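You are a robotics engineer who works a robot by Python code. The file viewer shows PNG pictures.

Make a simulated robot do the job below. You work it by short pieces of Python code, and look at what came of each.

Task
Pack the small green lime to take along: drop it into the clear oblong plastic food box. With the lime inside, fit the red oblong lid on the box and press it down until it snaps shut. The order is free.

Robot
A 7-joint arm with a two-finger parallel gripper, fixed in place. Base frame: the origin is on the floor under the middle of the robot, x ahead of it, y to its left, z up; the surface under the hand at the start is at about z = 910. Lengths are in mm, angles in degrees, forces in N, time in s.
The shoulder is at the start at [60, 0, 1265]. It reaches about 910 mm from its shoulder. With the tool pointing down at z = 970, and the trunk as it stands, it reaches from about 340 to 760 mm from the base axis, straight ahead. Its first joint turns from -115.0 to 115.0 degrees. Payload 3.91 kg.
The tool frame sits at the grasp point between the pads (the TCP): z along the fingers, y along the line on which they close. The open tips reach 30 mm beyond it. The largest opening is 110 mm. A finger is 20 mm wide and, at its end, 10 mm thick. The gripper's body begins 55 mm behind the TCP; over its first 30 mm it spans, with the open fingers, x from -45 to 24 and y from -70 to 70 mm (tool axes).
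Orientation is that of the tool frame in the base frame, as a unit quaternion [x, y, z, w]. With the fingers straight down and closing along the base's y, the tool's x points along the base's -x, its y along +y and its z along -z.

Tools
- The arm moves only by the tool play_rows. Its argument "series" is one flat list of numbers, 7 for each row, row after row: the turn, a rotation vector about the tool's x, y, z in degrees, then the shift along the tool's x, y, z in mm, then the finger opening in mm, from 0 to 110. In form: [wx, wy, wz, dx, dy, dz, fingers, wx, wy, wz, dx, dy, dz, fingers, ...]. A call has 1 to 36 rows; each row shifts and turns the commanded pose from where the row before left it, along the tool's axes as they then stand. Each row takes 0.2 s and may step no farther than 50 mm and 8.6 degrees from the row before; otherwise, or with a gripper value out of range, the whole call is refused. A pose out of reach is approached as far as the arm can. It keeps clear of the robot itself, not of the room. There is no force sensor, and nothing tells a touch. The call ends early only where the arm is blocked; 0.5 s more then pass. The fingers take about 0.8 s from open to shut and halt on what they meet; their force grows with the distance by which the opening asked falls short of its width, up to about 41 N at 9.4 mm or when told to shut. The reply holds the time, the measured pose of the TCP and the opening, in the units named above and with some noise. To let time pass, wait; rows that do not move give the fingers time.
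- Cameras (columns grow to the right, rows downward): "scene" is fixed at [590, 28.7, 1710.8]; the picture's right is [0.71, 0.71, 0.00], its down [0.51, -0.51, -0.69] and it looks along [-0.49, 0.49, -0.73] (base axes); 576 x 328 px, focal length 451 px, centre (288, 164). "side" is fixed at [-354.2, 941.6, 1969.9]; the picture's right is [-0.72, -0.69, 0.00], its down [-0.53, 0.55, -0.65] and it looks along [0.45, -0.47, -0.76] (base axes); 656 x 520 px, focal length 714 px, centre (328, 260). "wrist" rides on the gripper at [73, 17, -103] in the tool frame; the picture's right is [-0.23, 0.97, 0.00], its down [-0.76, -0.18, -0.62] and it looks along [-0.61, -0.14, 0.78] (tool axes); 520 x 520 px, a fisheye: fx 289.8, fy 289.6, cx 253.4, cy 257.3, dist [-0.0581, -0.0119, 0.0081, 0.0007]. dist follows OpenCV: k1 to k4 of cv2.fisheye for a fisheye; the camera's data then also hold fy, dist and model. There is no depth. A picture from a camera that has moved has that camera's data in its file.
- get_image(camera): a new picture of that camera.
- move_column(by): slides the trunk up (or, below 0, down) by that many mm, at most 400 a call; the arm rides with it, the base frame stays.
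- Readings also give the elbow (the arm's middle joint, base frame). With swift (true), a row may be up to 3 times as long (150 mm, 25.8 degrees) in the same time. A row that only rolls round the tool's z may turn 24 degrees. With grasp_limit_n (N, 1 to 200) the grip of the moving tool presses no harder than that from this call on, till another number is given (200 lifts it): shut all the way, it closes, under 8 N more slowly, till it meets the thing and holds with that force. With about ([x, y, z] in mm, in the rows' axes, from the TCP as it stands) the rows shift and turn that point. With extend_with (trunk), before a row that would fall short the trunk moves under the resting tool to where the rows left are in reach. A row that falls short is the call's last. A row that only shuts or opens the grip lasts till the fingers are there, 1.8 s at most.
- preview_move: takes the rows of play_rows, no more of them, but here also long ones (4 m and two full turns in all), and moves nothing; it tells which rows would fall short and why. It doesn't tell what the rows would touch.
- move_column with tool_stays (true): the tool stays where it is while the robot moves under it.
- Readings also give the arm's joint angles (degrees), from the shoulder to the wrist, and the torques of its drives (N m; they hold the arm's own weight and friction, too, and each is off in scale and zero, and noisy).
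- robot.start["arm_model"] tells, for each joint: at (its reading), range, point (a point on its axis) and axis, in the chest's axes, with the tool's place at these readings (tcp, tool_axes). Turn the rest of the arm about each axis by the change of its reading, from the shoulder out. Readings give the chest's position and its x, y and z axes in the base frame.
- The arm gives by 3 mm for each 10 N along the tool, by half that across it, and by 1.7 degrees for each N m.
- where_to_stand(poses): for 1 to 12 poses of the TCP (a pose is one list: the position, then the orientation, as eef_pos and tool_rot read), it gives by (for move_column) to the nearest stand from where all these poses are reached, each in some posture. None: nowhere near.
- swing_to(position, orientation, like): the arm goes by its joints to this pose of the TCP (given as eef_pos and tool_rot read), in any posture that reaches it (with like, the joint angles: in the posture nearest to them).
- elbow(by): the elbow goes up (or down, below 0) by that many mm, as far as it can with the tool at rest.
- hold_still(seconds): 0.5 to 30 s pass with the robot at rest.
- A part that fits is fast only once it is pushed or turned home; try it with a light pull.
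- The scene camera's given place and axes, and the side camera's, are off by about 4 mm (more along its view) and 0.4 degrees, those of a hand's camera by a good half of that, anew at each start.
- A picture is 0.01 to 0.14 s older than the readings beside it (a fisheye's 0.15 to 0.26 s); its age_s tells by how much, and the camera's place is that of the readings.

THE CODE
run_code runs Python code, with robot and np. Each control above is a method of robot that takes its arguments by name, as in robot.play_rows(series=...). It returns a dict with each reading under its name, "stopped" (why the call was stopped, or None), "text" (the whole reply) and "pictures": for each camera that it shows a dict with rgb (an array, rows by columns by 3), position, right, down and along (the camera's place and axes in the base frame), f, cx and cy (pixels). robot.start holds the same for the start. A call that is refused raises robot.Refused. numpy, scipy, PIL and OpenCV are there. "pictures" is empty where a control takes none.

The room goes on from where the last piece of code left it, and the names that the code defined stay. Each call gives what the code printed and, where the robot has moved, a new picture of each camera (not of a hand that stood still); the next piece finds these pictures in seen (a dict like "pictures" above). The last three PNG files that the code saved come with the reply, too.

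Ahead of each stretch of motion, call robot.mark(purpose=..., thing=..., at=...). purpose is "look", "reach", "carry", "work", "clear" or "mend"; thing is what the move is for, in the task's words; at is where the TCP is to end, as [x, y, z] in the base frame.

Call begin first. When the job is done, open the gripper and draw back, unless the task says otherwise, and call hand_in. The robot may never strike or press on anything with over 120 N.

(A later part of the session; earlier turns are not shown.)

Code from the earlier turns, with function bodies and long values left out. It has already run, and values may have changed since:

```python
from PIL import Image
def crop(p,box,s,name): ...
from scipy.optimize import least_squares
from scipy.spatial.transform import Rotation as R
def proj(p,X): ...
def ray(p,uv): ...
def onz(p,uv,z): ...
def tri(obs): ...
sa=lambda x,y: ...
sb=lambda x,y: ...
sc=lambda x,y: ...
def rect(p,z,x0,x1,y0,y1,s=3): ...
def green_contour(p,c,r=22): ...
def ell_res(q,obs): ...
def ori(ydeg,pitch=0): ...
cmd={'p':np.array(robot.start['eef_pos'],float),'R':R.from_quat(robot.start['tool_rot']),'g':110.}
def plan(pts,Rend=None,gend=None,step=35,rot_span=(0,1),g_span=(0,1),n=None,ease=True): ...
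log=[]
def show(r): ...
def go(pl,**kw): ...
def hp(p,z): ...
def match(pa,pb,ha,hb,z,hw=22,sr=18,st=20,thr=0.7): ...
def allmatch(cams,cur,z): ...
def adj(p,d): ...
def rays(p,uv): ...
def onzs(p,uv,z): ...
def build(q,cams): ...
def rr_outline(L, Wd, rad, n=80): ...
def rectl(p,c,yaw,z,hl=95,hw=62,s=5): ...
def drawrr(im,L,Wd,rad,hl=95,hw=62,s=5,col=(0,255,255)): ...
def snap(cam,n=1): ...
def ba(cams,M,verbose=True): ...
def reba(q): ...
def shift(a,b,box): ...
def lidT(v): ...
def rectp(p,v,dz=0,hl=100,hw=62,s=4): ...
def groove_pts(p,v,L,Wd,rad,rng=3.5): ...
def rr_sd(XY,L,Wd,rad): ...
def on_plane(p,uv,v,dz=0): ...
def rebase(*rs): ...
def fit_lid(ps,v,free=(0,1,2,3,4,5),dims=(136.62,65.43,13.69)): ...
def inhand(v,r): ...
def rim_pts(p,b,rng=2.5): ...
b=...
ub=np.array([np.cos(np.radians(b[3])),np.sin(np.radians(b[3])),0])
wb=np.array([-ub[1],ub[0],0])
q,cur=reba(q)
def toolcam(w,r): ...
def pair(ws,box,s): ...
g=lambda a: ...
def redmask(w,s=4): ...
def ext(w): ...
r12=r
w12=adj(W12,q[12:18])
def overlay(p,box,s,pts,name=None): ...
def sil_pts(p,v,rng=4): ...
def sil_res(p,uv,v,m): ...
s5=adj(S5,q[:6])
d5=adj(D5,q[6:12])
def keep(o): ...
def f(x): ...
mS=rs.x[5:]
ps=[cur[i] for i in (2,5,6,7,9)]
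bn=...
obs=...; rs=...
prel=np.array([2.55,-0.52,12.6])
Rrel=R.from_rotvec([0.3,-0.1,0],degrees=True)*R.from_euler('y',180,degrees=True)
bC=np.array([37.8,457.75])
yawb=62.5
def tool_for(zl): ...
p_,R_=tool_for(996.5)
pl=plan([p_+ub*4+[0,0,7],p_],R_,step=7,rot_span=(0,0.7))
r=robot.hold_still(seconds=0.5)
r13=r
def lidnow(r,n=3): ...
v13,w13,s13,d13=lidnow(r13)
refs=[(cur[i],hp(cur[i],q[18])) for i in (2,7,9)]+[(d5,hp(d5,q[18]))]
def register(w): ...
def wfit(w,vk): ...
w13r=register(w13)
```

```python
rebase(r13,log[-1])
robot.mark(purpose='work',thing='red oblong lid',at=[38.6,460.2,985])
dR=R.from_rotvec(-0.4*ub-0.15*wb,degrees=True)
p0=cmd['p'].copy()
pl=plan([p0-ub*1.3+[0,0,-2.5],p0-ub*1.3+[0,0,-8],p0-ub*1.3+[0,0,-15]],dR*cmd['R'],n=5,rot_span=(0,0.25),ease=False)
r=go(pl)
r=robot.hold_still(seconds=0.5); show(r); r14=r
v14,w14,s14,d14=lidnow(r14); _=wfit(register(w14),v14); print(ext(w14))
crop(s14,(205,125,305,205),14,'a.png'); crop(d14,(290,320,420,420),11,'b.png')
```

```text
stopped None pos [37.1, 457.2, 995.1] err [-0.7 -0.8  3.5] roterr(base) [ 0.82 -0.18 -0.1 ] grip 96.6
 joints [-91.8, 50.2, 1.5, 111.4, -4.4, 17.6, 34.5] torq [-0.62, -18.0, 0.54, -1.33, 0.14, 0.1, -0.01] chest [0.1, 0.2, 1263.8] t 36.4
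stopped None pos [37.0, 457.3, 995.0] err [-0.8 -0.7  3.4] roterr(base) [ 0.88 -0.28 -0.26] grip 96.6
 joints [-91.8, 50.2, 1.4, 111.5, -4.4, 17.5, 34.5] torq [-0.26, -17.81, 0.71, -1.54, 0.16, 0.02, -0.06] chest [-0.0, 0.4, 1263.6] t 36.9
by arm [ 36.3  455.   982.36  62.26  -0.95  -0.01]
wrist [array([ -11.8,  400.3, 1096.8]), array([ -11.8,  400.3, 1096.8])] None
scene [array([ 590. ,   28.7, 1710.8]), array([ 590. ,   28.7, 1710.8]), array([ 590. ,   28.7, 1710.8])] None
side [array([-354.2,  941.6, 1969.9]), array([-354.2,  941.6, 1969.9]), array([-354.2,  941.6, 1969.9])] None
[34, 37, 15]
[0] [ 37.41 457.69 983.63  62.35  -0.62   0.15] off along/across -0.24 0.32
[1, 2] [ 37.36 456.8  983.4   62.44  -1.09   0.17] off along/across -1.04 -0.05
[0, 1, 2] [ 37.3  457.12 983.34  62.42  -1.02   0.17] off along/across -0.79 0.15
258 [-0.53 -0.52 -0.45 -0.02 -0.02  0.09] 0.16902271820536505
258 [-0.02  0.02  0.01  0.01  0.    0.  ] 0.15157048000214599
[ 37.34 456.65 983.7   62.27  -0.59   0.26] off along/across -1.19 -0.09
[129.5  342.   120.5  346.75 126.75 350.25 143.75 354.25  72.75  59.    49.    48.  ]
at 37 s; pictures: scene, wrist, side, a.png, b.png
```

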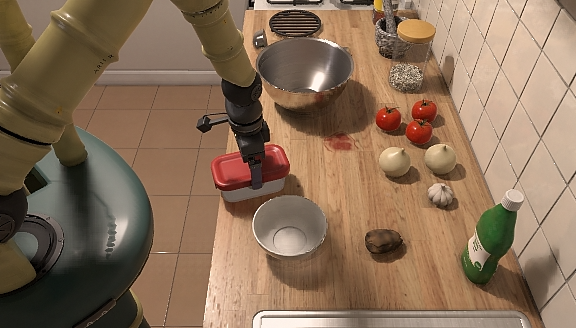

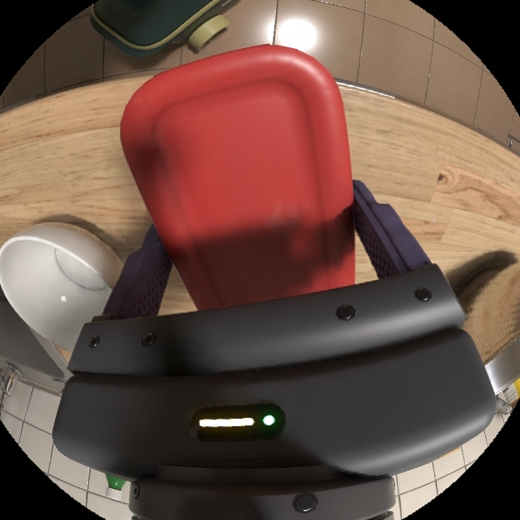

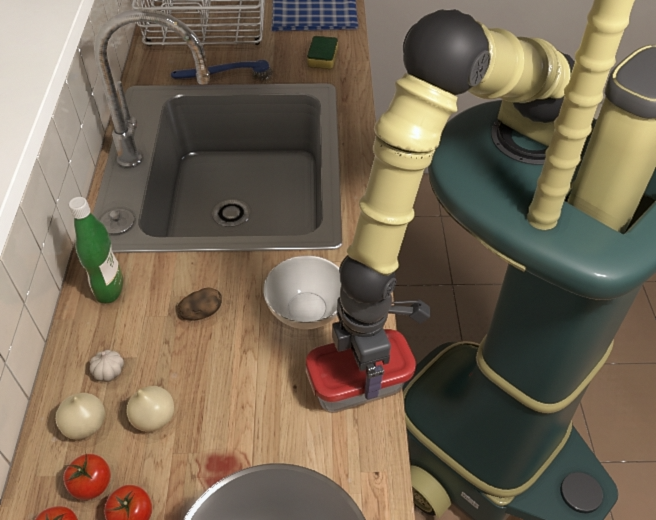

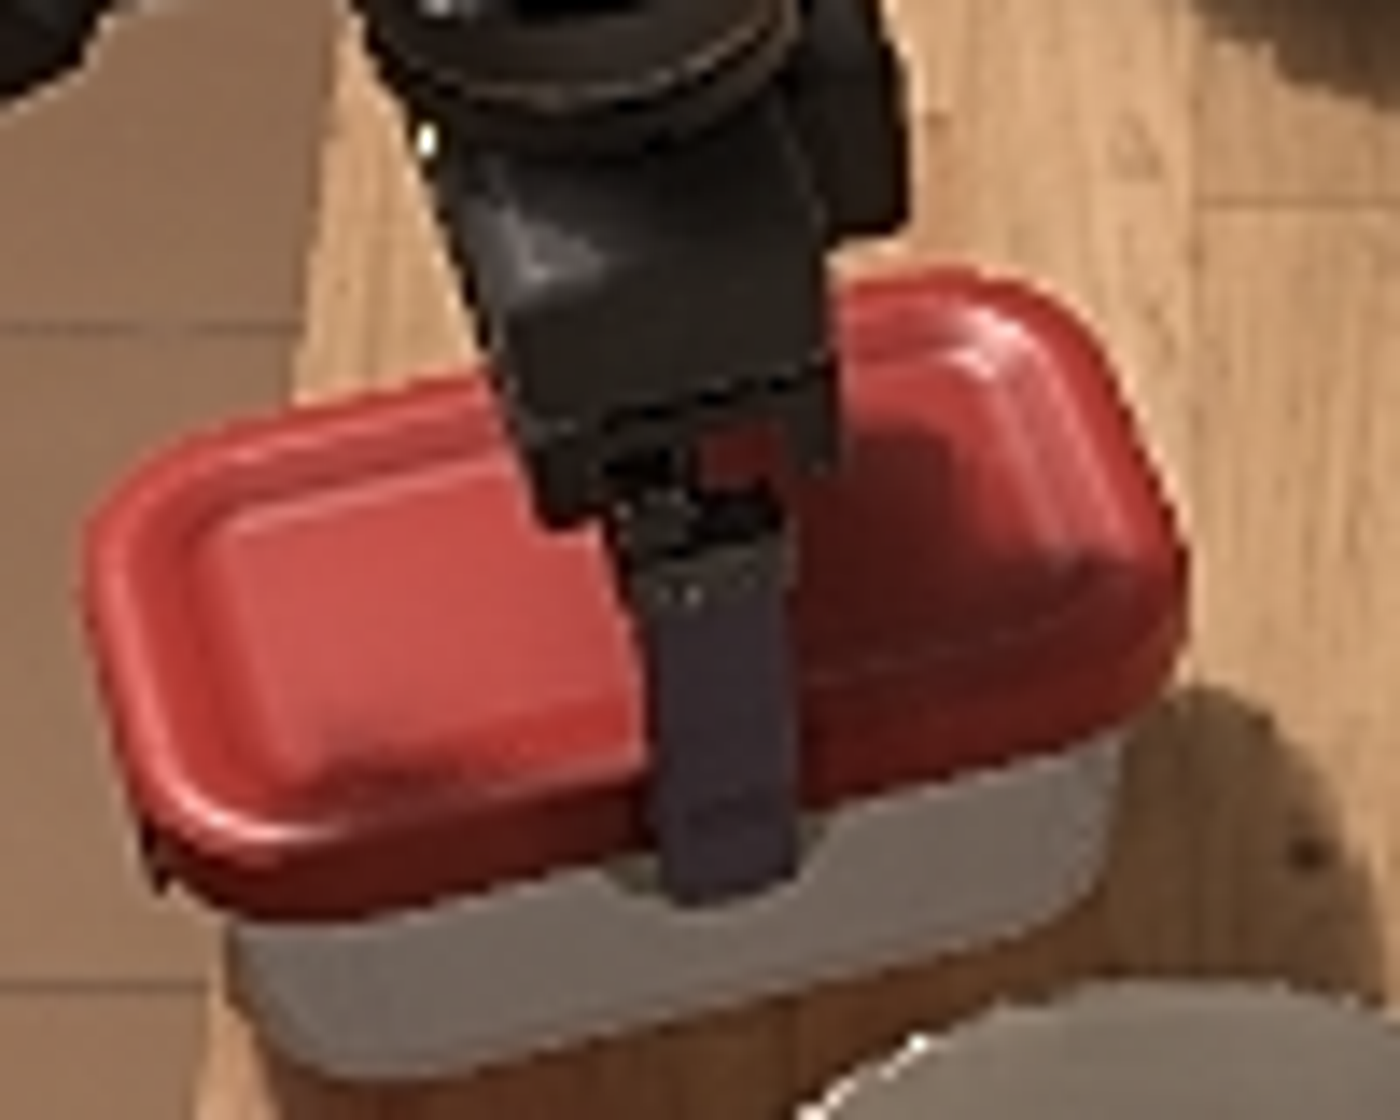

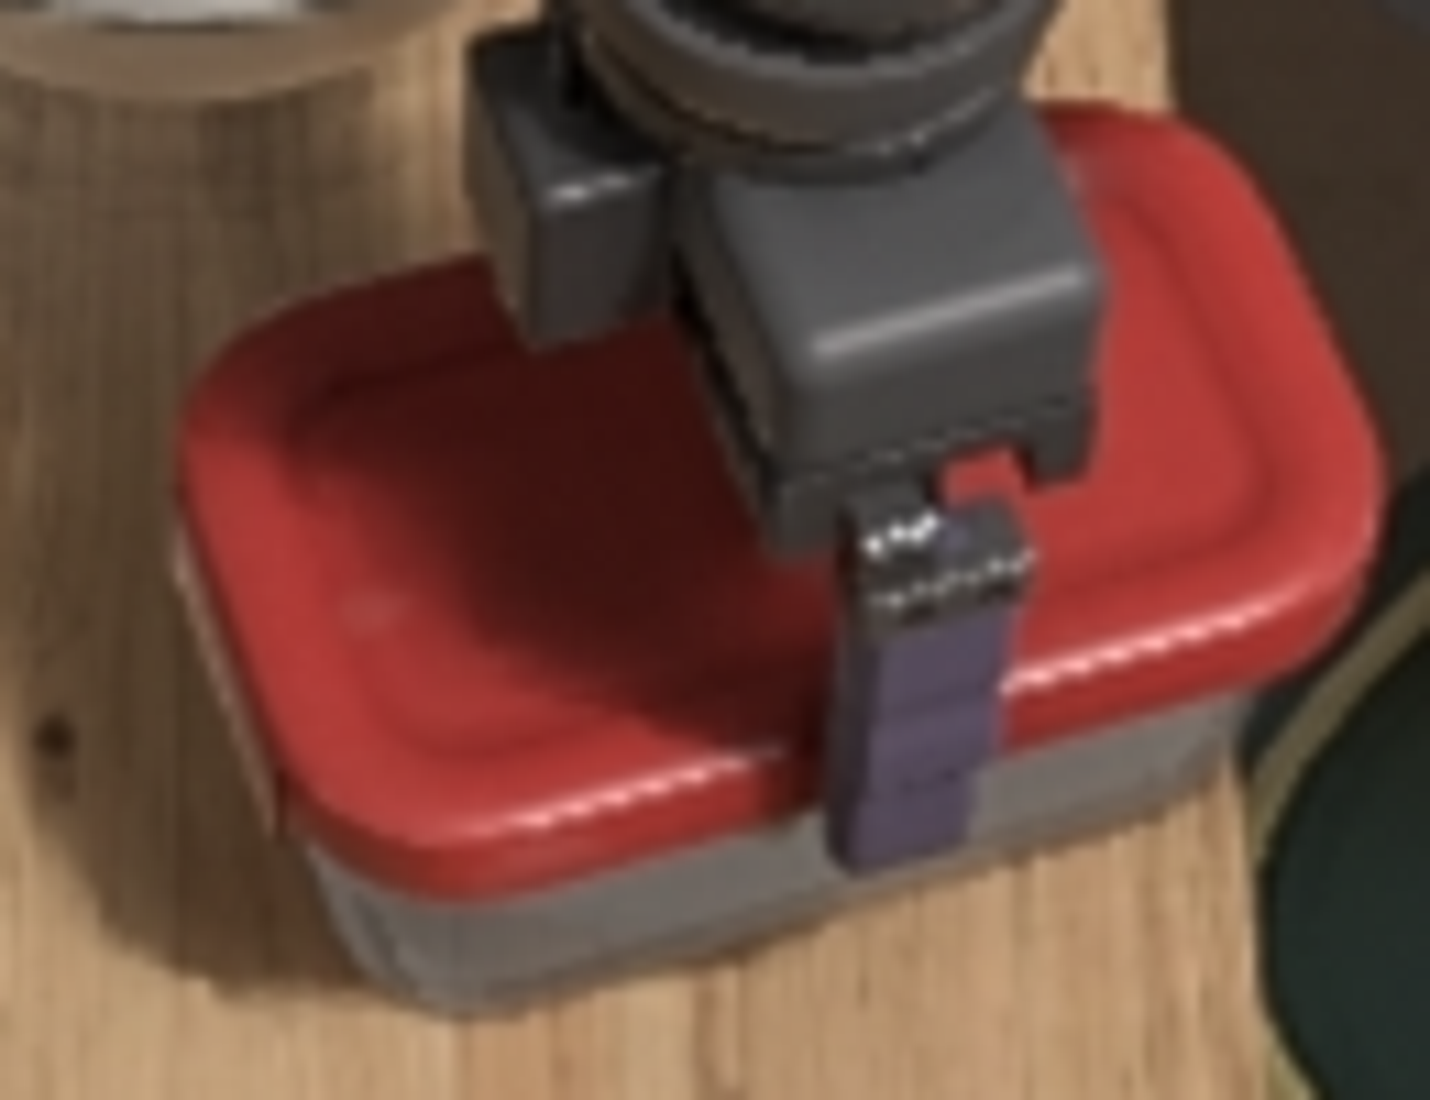

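```python
p0=cmd['p'].copy()
pl=plan([p0+ub*0.7+[0,0,2.5],p0+ub*1.6+[0,0,2.5],p0+ub*2.0+[0,0,1],p0+ub*2.0+[0,0,-1]],n=5,ease=False)
r=go(pl)
r=robot.hold_still(seconds=0.5); show(r); r15=r
v15,w15,s15,d15=lidnow(r15); _=wfit(register(w15),v15); print(ext(w15))
crop(s15,(205,125,305,205),14,'a.png'); crop(d15,(290,320,420,420),11,'b.png')
```

```text
stopped None pos [37.5, 460.8, 992.3] err [-1.2  1.   1.7] roterr(base) [ 1.04 -0.32 -0.  ] grip 96.8
 joints [-91.9, 50.5, 1.4, 111.2, -4.4, 17.3, 34.5] torq [0.26, -16.92, 1.01, -1.66, 0.27, 0.14, -0.12] chest [-0.0, 0.3, 1263.7] t 38.1
stopped None pos [37.5, 460.8, 992.2] err [-1.2  1.   1.6] roterr(base) [ 1.14 -0.26 -0.1 ] grip 96.7
 joints [-91.8, 50.5, 1.4, 111.2, -4.4, 17.3, 34.5] torq [0.1, -16.69, 0.69, -1.7, 0.13, 0.18, -0.14] chest [-0.0, 0.3, 1263.6] t 38.6
by arm [ 36.81 458.55 979.55  62.41  -1.16   0.13]
wrist [array([ -12.4,  400. , 1095. ]), array([ -12.4,  400. , 1095. ])] None
scene [array([ 590. ,   28.7, 1710.8]), array([ 590. ,   28.7, 1710.8]), array([ 590. ,   28.7, 1710.8])] None
side [array([-354.2,  941.6, 1969.9]), array([-354.2,  941.6, 1969.9]), array([-354.2,  941.6, 1969.9])] None
[30, 36, 27]
[0] [ 36.45 457.59 981.95  62.35  -1.73   0.18] off along/across -0.76 1.12
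[1, 2] [ 37.28 458.15 982.02  62.47  -2.21   0.4 ] off along/across 0.12 0.64
[0, 1, 2] [ 36.9  457.83 981.9   62.46  -2.1    0.62] off along/across -0.35 0.84
252 [ 0.18  0.58  0.35 -0.02 -0.07  0.03] 0.11307320776546723
253 [ 0.04 -0.02  0.   -0.   -0.   -0.  ] 0.1214081465509889
[ 37.07 458.11 982.24  62.3   -1.83   0.76] off along/across -0.01 0.81
[130.5  341.5  121.5  346.25 127.75 350.   144.25 354.25  73.    59.25  49.25  48.25]
at 39 s; pictures: scene, wrist, side, a.png, b.png
```

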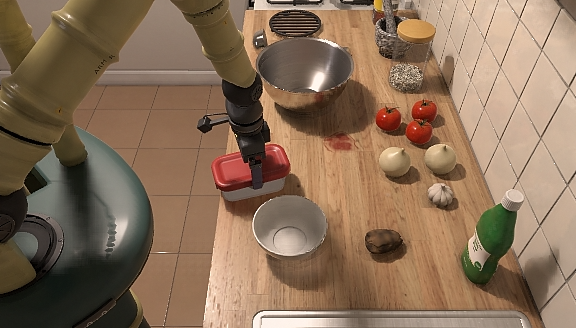

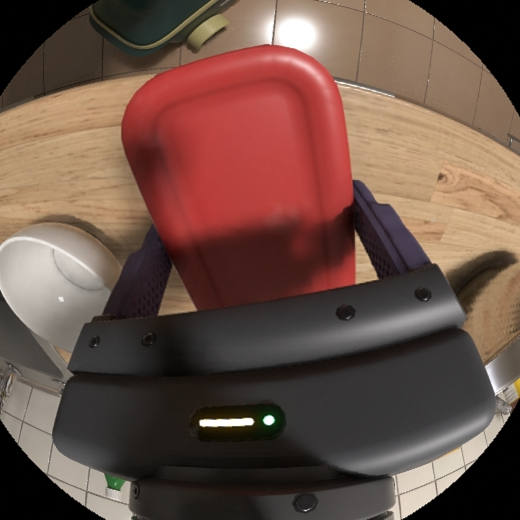

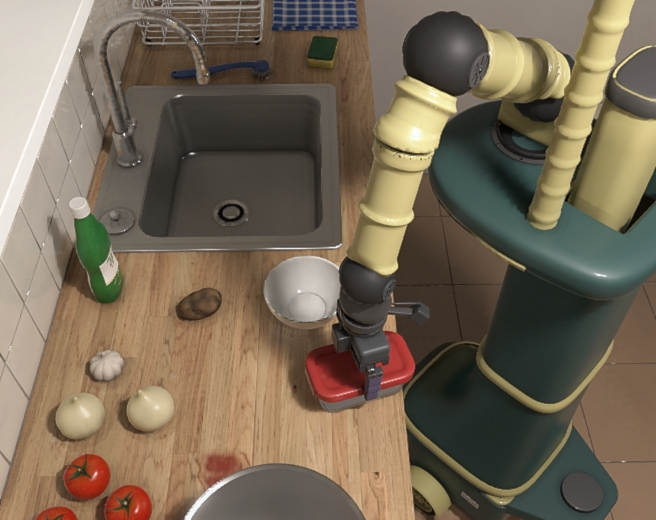

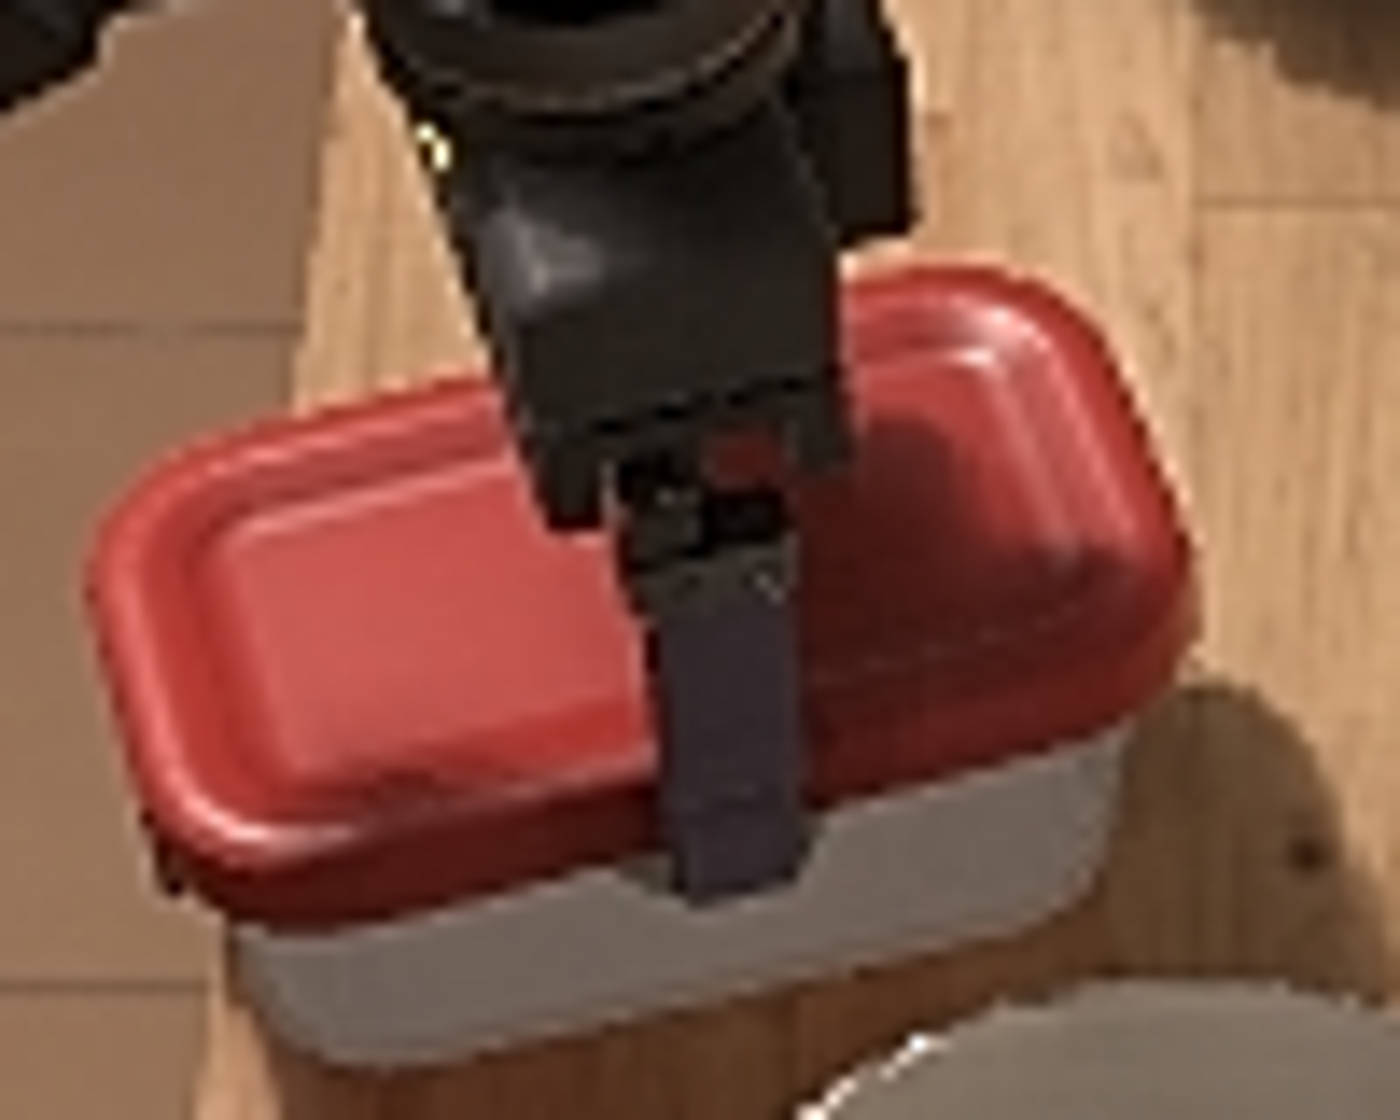

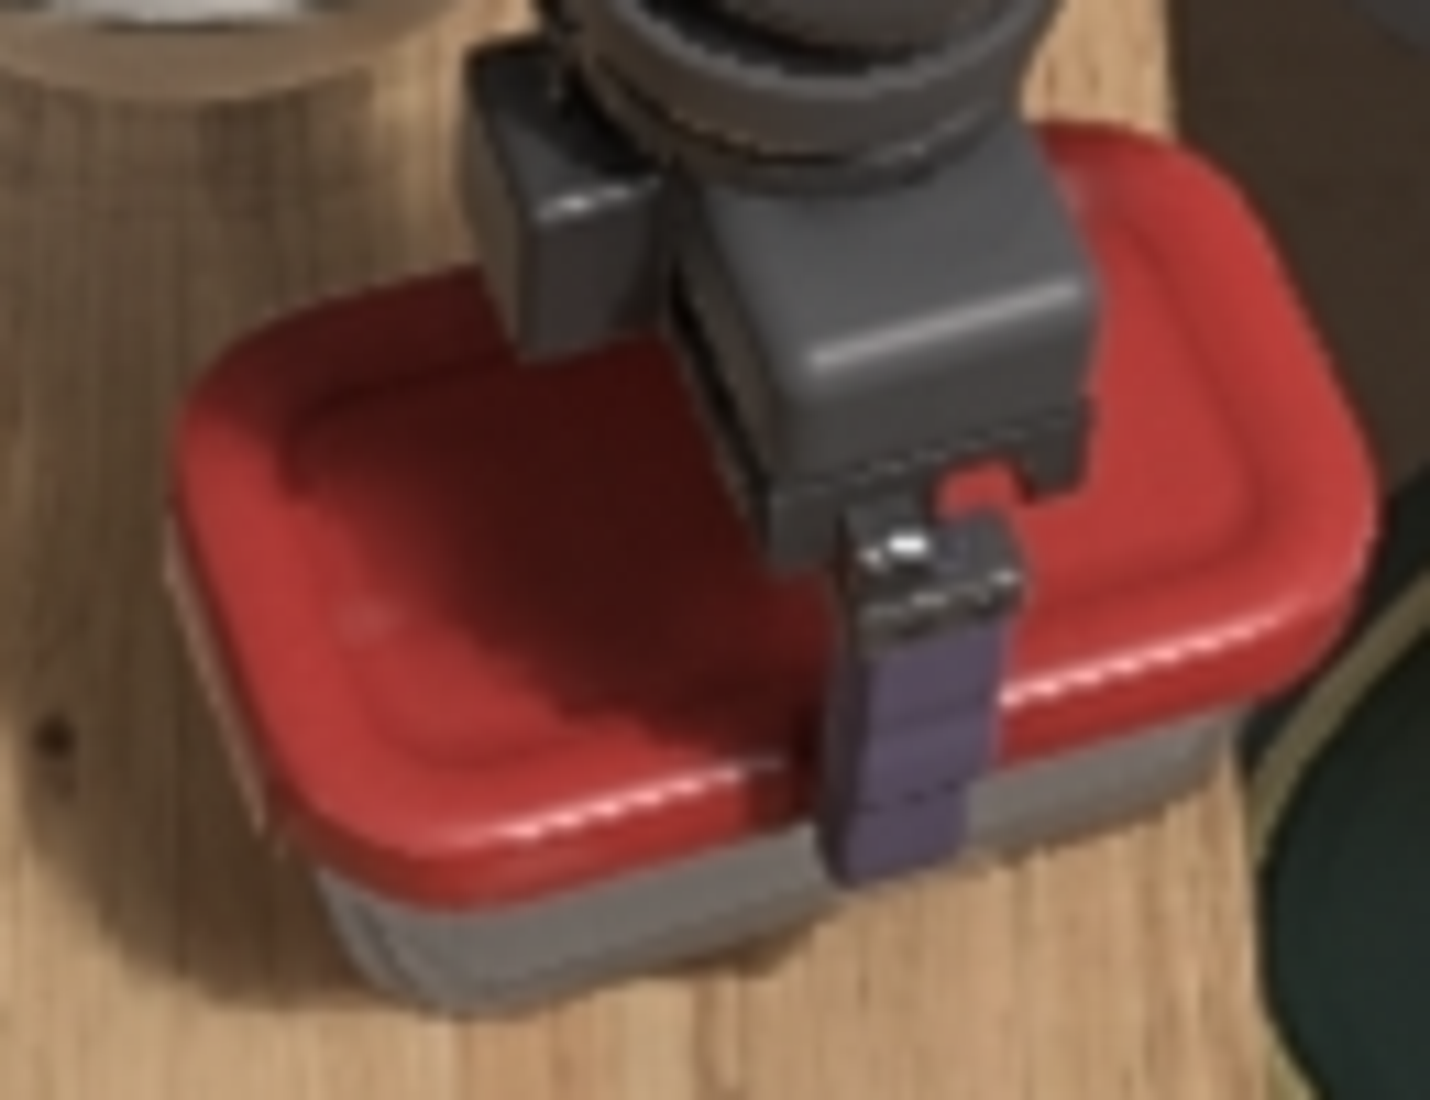

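```python
p0=cmd['p'].copy()
dR=R.from_rotvec(-0.8*wb,degrees=True)
print((dR.apply(ub)))
pl=plan([p0+[0,0,2.5],p0+ub*0.3-wb*0.3+[0,0,4.2]],dR*cmd['R'],n=3,ease=False)
r=go(pl)
r=robot.hold_still(seconds=0.5); show(r); r16=r
v16,w16,s16,d16=lidnow(r16); _=wfit(register(w16),v16); print(ext(w16))
crop(s16,(205,125,305,205),14,'a.png'); crop(d16,(290,320,420,420),11,'b.png')
```

```text
[0.46 0.89 0.01]
stopped None pos [37.3, 460.6, 994.5] err [-1.8  0.7 -0.3] roterr(base) [-0.38 -0.11 -0.  ] grip 96.7
 joints [-91.9, 50.3, 1.3, 111.0, -4.4, 18.3, 34.4] torq [-0.23, -20.0, -0.28, -2.83, 0.18, -0.08, -0.03] chest [0.6, 0.6, 1264.2] t 39.5
stopped None pos [37.4, 460.7, 994.5] err [-1.7  0.8 -0.3] roterr(base) [-0.22 -0.15 -0.  ] grip 96.7
 joints [-91.9, 50.3, 1.3, 111.0, -4.4, 18.3, 34.4] torq [-0.06, -20.21, 0.35, -2.68, 0.11, -0.24, -0.06] chest [0.7, 0.6, 1264.3] t 40.0
by arm [ 36.77 458.31 981.87  62.52  -0.71  -0.4 ]
wrist [array([ -11.1,  402.1, 1096.1]), array([ -11.1,  402.1, 1096.1])] None
scene [array([ 590. ,   28.7, 1710.8]), array([ 590. ,   28.7, 1710.8]), array([ 590. ,   28.7, 1710.8])] None
side [array([-354.2,  941.6, 1969.9]), array([-354.2,  941.6, 1969.9]), array([-354.2,  941.6, 1969.9])] None
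[33, 35, 25]
[0] [ 38.11 458.7  982.61  62.55  -1.28  -0.36] off along/across 0.98 0.16
[1, 2] [ 38.09 457.68 983.37  62.69  -1.77   0.01] off along/across 0.07 -0.3
[0, 1, 2] [ 37.95 457.94 983.09  62.6   -1.76   0.12] off along/across 0.24 -0.05
261 [ 0.02 -0.27 -1.1  -0.01 -0.11  0.08] 0.1512493046125556
259 [-0.06 -0.03 -0.02 -0.01  0.01  0.  ] 0.12375468391003284
[ 37.84 457.7  983.5   62.45  -1.37   0.17] off along/across -0.03 -0.06
[130.5  341.5  121.5  346.25 128.   350.   144.25 354.25  73.25  59.25  49.25  48.25]
at 40 s; pictures: scene, wrist, side, a.png, b.png
```

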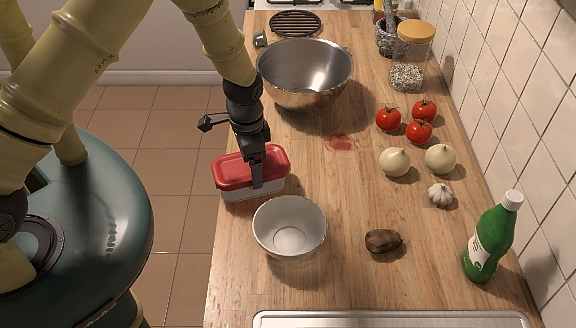

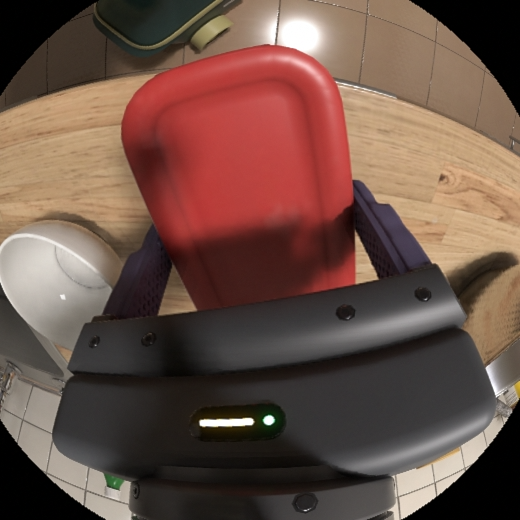

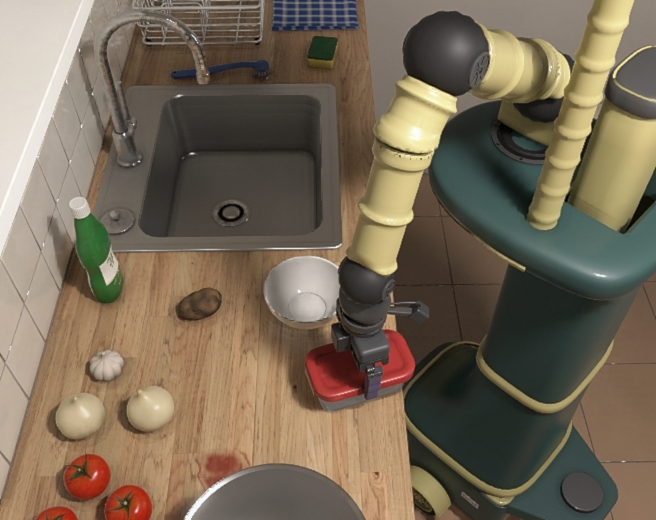

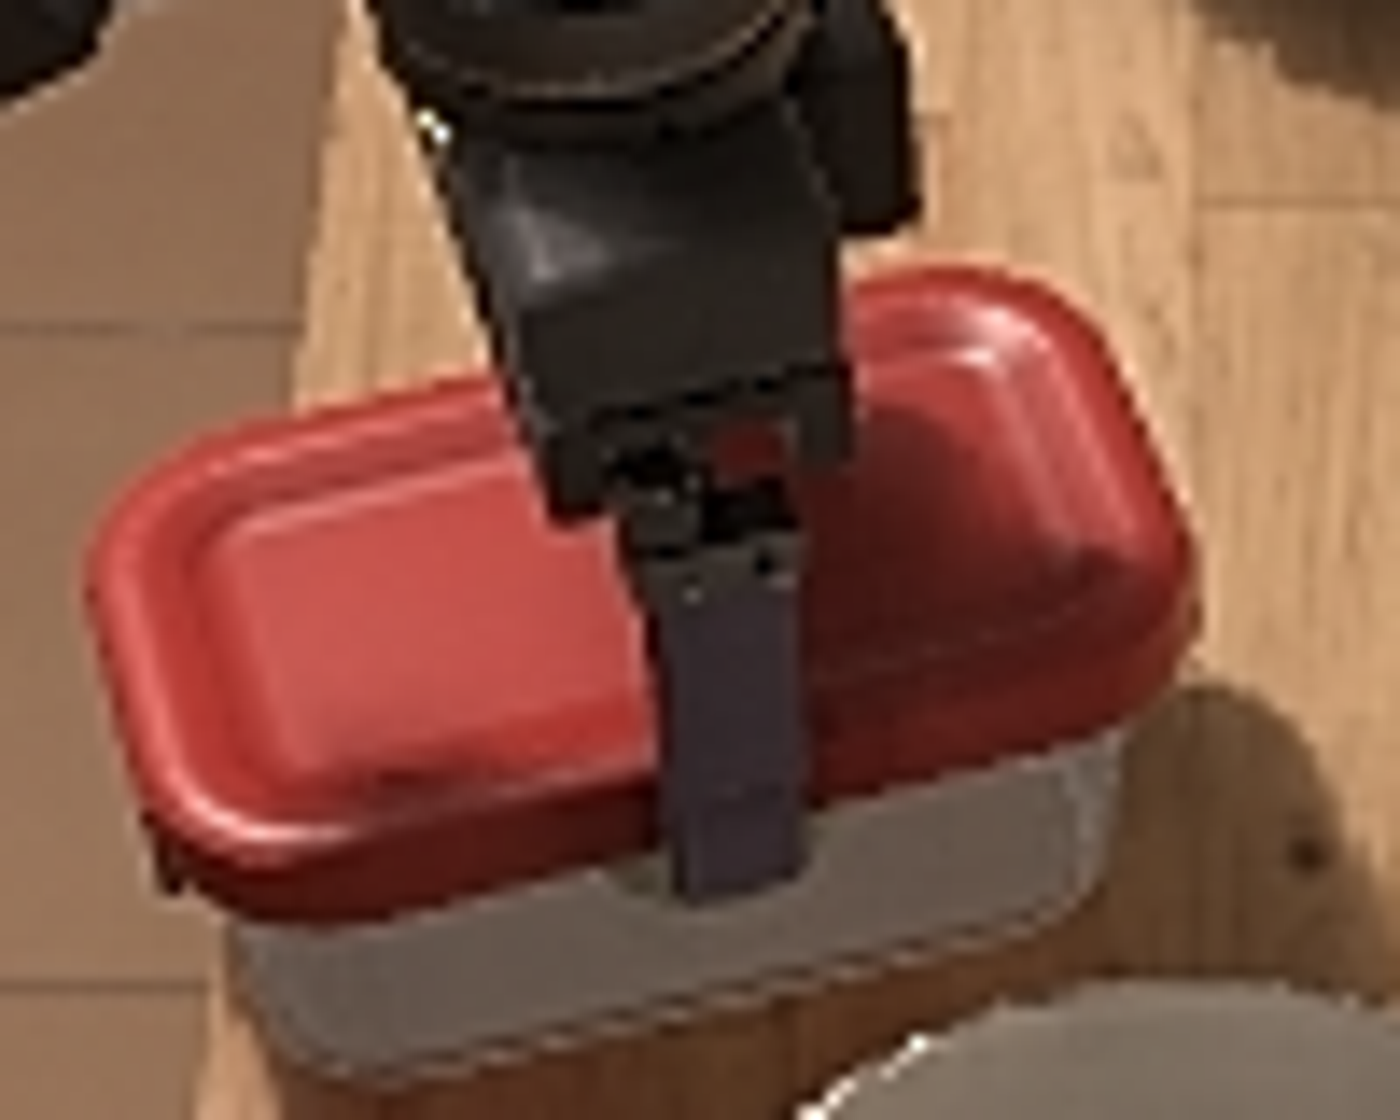

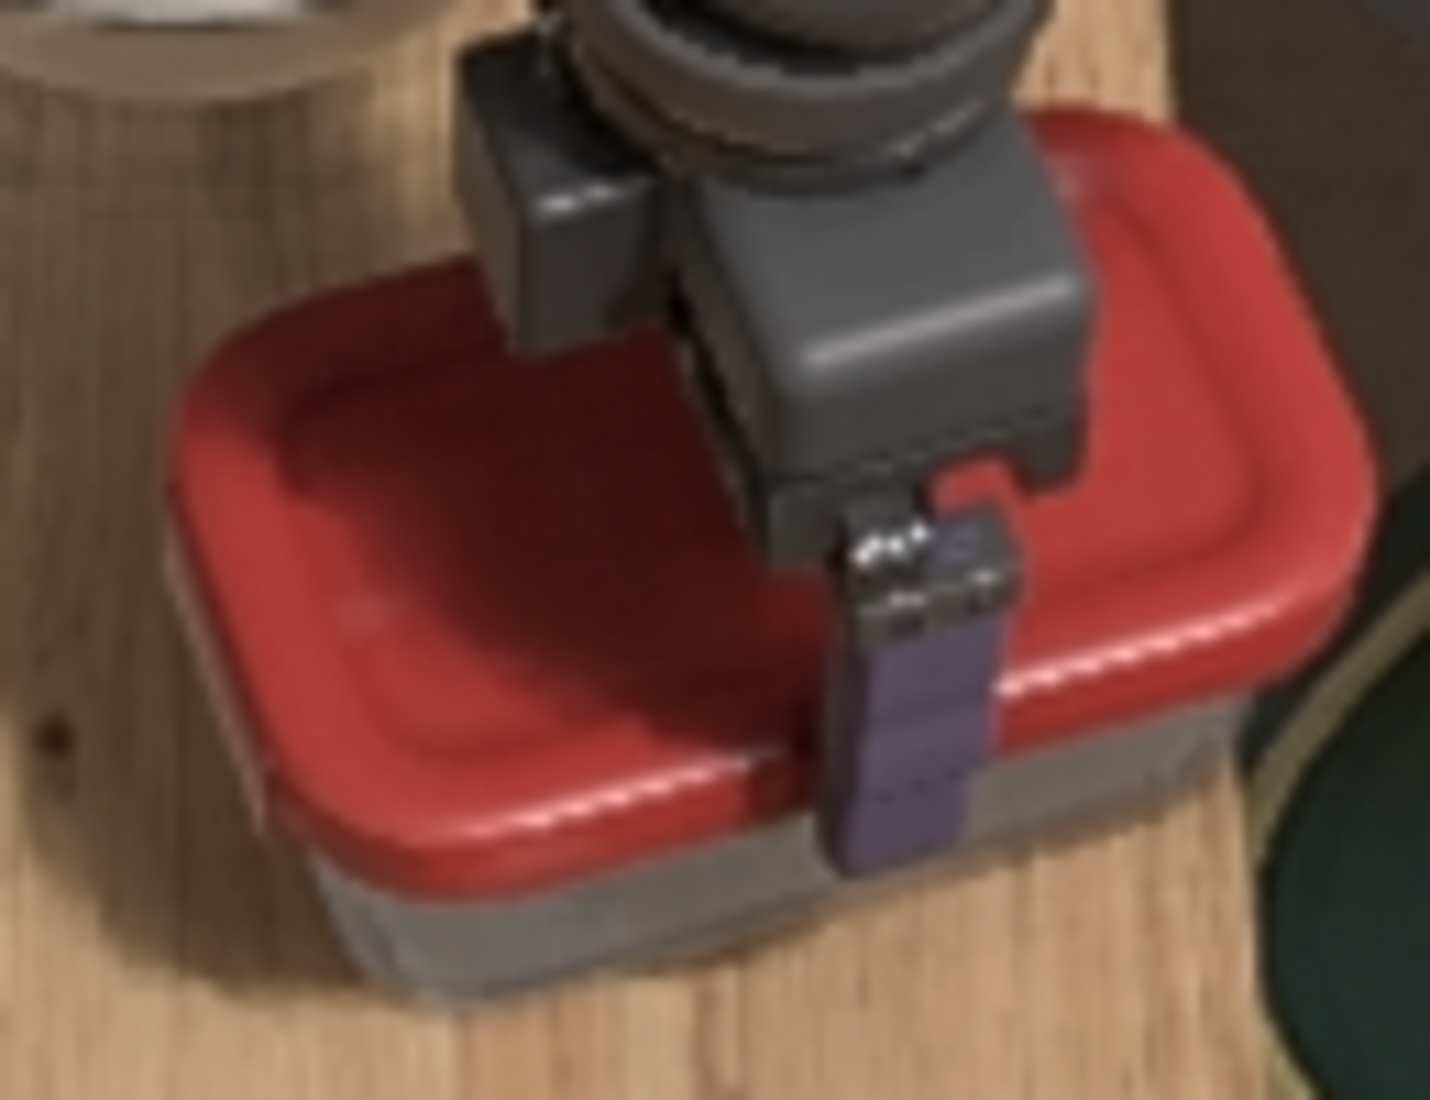

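```python
p0=cmd['p'].copy()
pl=plan([p0+ub*0.8+[0,0,0.8],p0+ub*2.2+[0,0,0.8]],n=3,ease=False)
s1=pl['series']; cmd.update(p=pl['p'],R=pl['R'])
dR=R.from_rotvec(1.5*wb,degrees=True)
pl=plan([p0+ub*2.2+[0,0,-1],p0+ub*2.0+[0,0,-4]],dR*cmd['R'],n=4,ease=False,rot_span=(0,0.8))
pl['series']=s1+pl['series']
r=go(pl)
r=robot.hold_still(seconds=0.5); show(r); r17=r
v17,w17,s17,d17=lidnow(r17); _=wfit(register(w17),v17); print(ext(w17))
crop(s17,(205,125,305,205),14,'a.png'); crop(d17,(290,320,420,420),11,'b.png')
```

```text
stopped None pos [39.9, 461.4, 990.8] err [-0.1 -0.3 -0. ] roterr(base) [ 0.24 -0.29  0.16] grip 96.7
 joints [-91.1, 51.1, 1.9, 109.8, -4.4, 19.5, 33.9] torq [-0.36, -19.93, 0.47, -2.42, 0.18, -0.24, -0.05] chest [0.8, 0.6, 1264.3] t 41.7
stopped None pos [39.8, 461.2, 990.7] err [-0.2 -0.5 -0.1] roterr(base) [ 0.24 -0.29  0.16] grip 96.7
 joints [-91.1, 51.1, 1.9, 109.8, -4.4, 19.5, 33.9] torq [-0.07, -20.38, 0.83, -2.67, 0.18, -0.11, -0.07] chest [0.7, 0.7, 1264.3] t 42.2
by arm [ 39.05 458.61 978.12  62.67   0.31  -0.32]
wrist [array([  -9.8,  404.6, 1093.5]), array([  -9.8,  404.6, 1093.5])] None
scene [array([ 590. ,   28.7, 1710.8]), array([ 590. ,   28.7, 1710.8]), array([ 590. ,   28.7, 1710.8])] None
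side [array([-354.2,  941.6, 1969.9]), array([-354.2,  941.6, 1969.9]), array([-354.2,  941.6, 1969.9])] None
[31, 35, 19]
[0] [ 38.94 459.4  979.    62.51  -0.35  -0.16] off along/across 1.99 -0.26
[1, 2] [ 39.12 459.49 979.95  62.68  -0.86   0.04] off along/across 2.15 -0.37
[0, 1, 2] [ 38.96 459.39 979.7   62.56  -0.85   0.07] off along/across 1.99 -0.28
250 [ 0.18  0.92 -0.67 -0.    0.03  0.03] 0.13802454461602703
252 [-0.13  0.03  0.02  0.01  0.02  0.01] 0.1158342461311309
[ 39.07 459.73 980.2   62.53  -0.41   0.2 ] off along/across 2.34 -0.22
[130.5  341.5  121.5  346.25 127.75 350.   144.25 354.25  73.25  59.25  49.25  48.5 ]
at 42 s; pictures: scene, wrist, side, a.png, b.png
```

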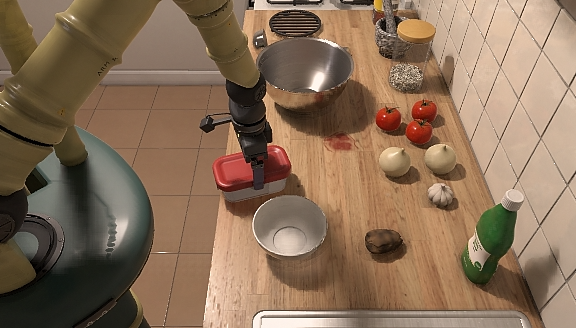

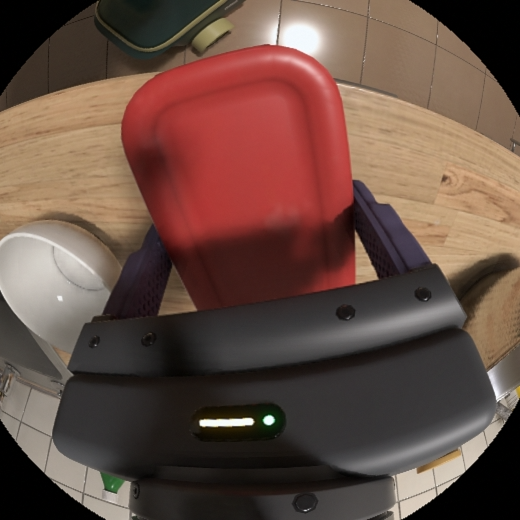

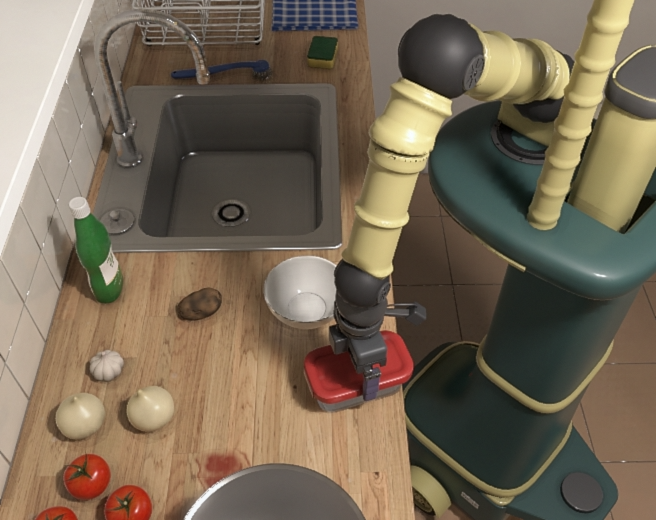

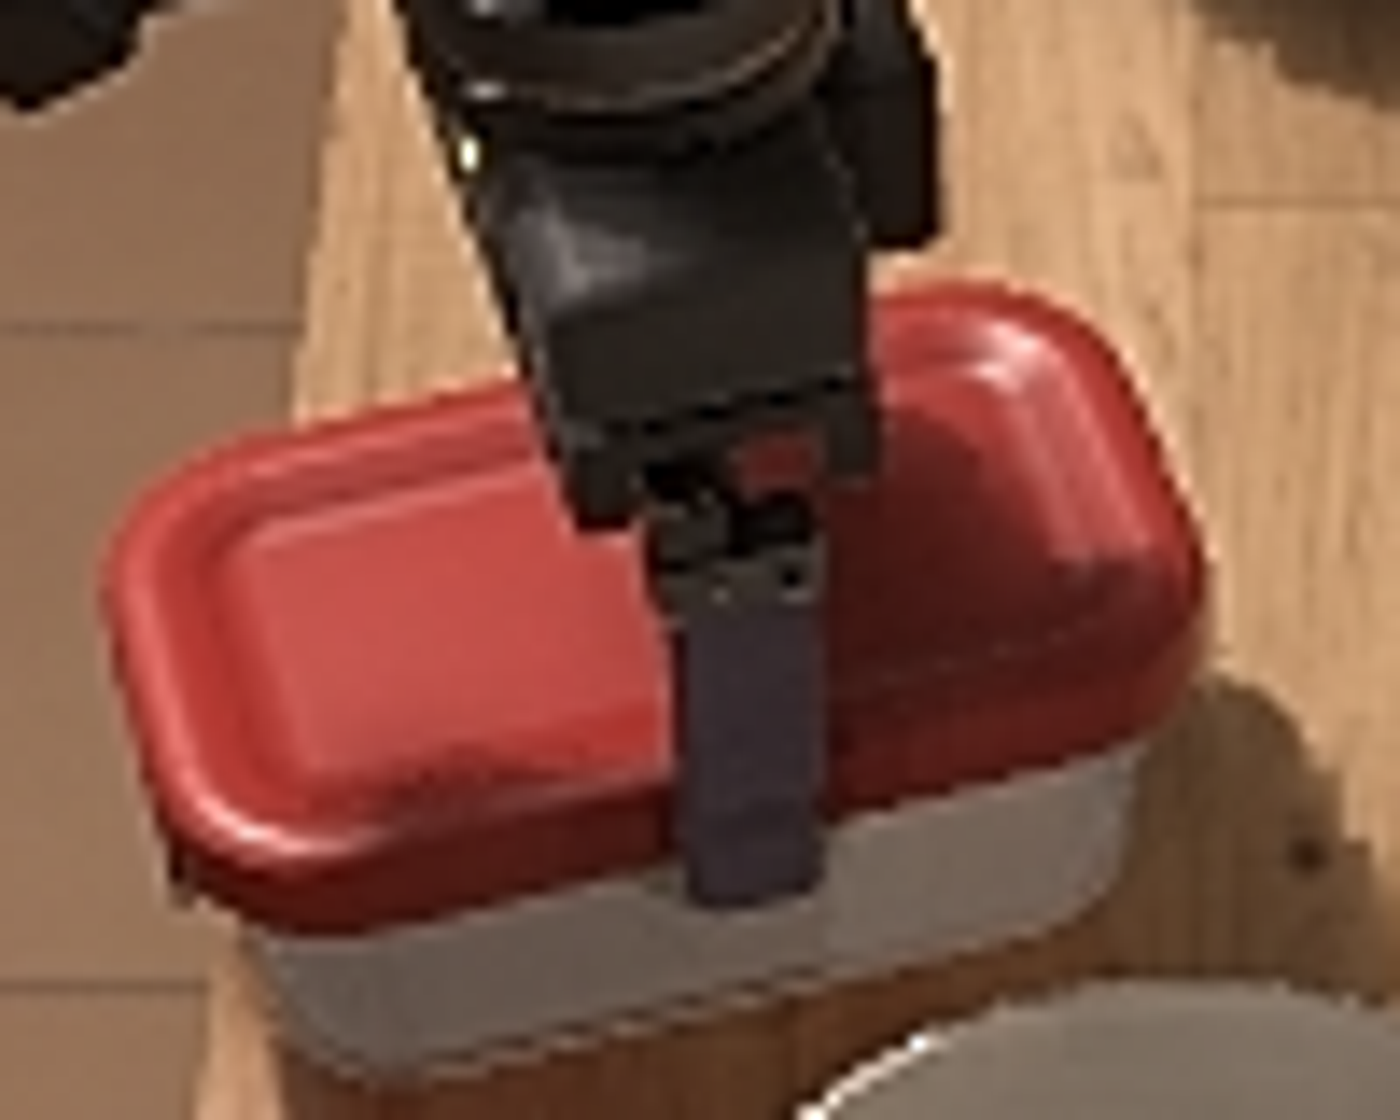

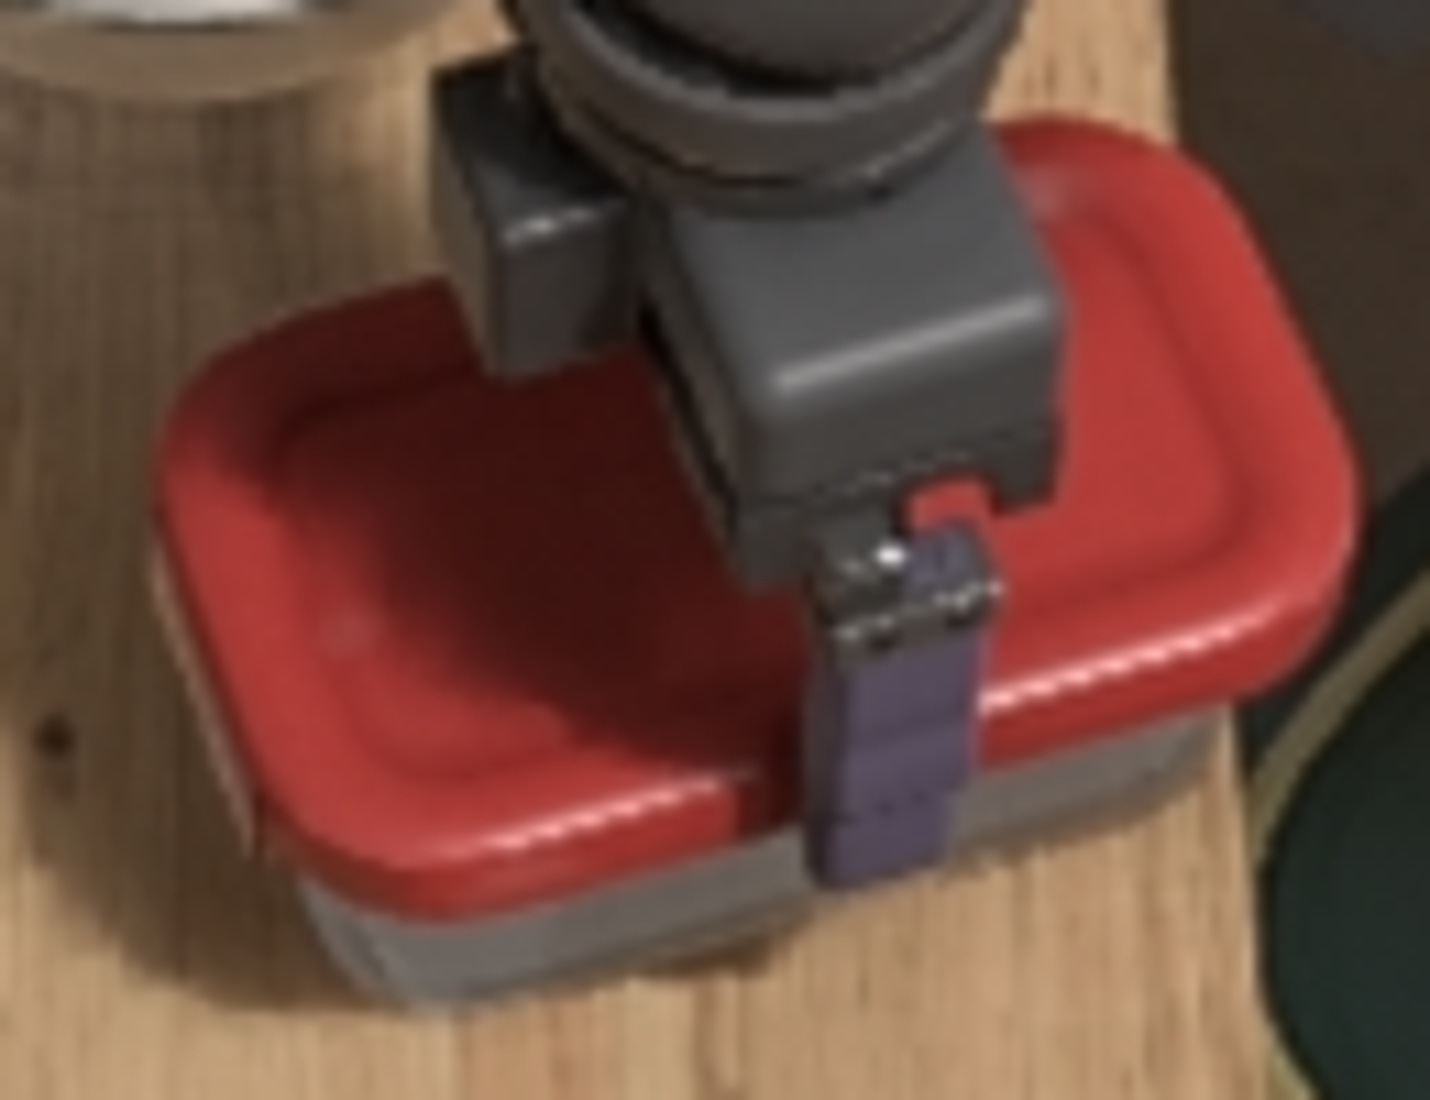

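```python
p0=cmd['p'].copy()
dR=R.from_rotvec(0.5*wb,degrees=True)
robot.mark(purpose='work',thing='red oblong lid',at=[39.9,461.3,984])
pl=plan([p0+[0,0,-13]],dR*cmd['R'],n=5,ease=False,rot_span=(0,0.3))
r=go(pl)
r=robot.hold_still(seconds=0.5); show(r); r18=r
v18,w18,s18,d18=lidnow(r18); _=wfit(register(w18),v18); print(ext(w18))
crop(s18,(205,125,305,205),14,'a.png'); crop(d18,(290,320,420,420),11,'b.png')
```

```text
stopped None pos [39.3, 462.3, 986.1] err [-0.7  0.6  8.3] roterr(base) [ 0.1  -0.21  0.16] grip 96.7
 joints [-90.4, 52.2, 2.5, 108.9, -4.3, 20.1, 33.4] torq [0.29, -10.1, 0.34, -0.61, 0.16, -0.57, -0.04] chest [-0.4, -0.6, 1265.6] t 43.3
stopped None pos [39.3, 462.3, 986.1] err [-0.7  0.6  8.3] roterr(base) [ 0.1  -0.21  0.16] grip 96.7
 joints [-90.4, 52.1, 2.5, 108.9, -4.3, 20.1, 33.4] torq [0.14, -11.65, 0.1, -0.16, 0.12, -0.59, -0.08] chest [-0.3, -0.5, 1265.3] t 43.8
by arm [ 38.48 459.58 973.55  62.67   0.98  -0.31]
wrist [array([  -8.5,  406.1, 1089.8]), array([  -8.5,  406.1, 1089.8])] None
scene [array([ 590. ,   28.7, 1710.8]), array([ 590. ,   28.7, 1710.8]), array([ 590. ,   28.7, 1710.8])] None
side [array([-354.2,  941.6, 1969.9]), array([-354.2,  941.6, 1969.9]), array([-354.2,  941.6, 1969.9])] None
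[31, 34, 21]
[0] [ 39.35 459.9  974.41  62.61   0.33  -0.14] off along/across 2.63 -0.39
[1, 2] [ 38.79 458.96 974.91  62.61  -0.14   0.  ] off along/across 1.53 -0.32
[0, 1, 2] [ 38.9  459.12 974.81  62.62  -0.05   0.05] off along/across 1.72 -0.35
256 [ 0.19 -0.05 -1.08  0.08 -0.01  0.1 ] 0.1744487843820427
254 [-0.11  0.06  0.    0.02  0.01  0.01] 0.15566062841463363
[ 38.76 459.29 975.21  62.53   0.4    0.23] off along/across 1.81 -0.15
[130.5  341.5  121.5  346.25 127.75 350.   144.25 354.25  72.75  58.5   49.25  48.5 ]
at 44 s; pictures: scene, wrist, side, a.png, b.png
```

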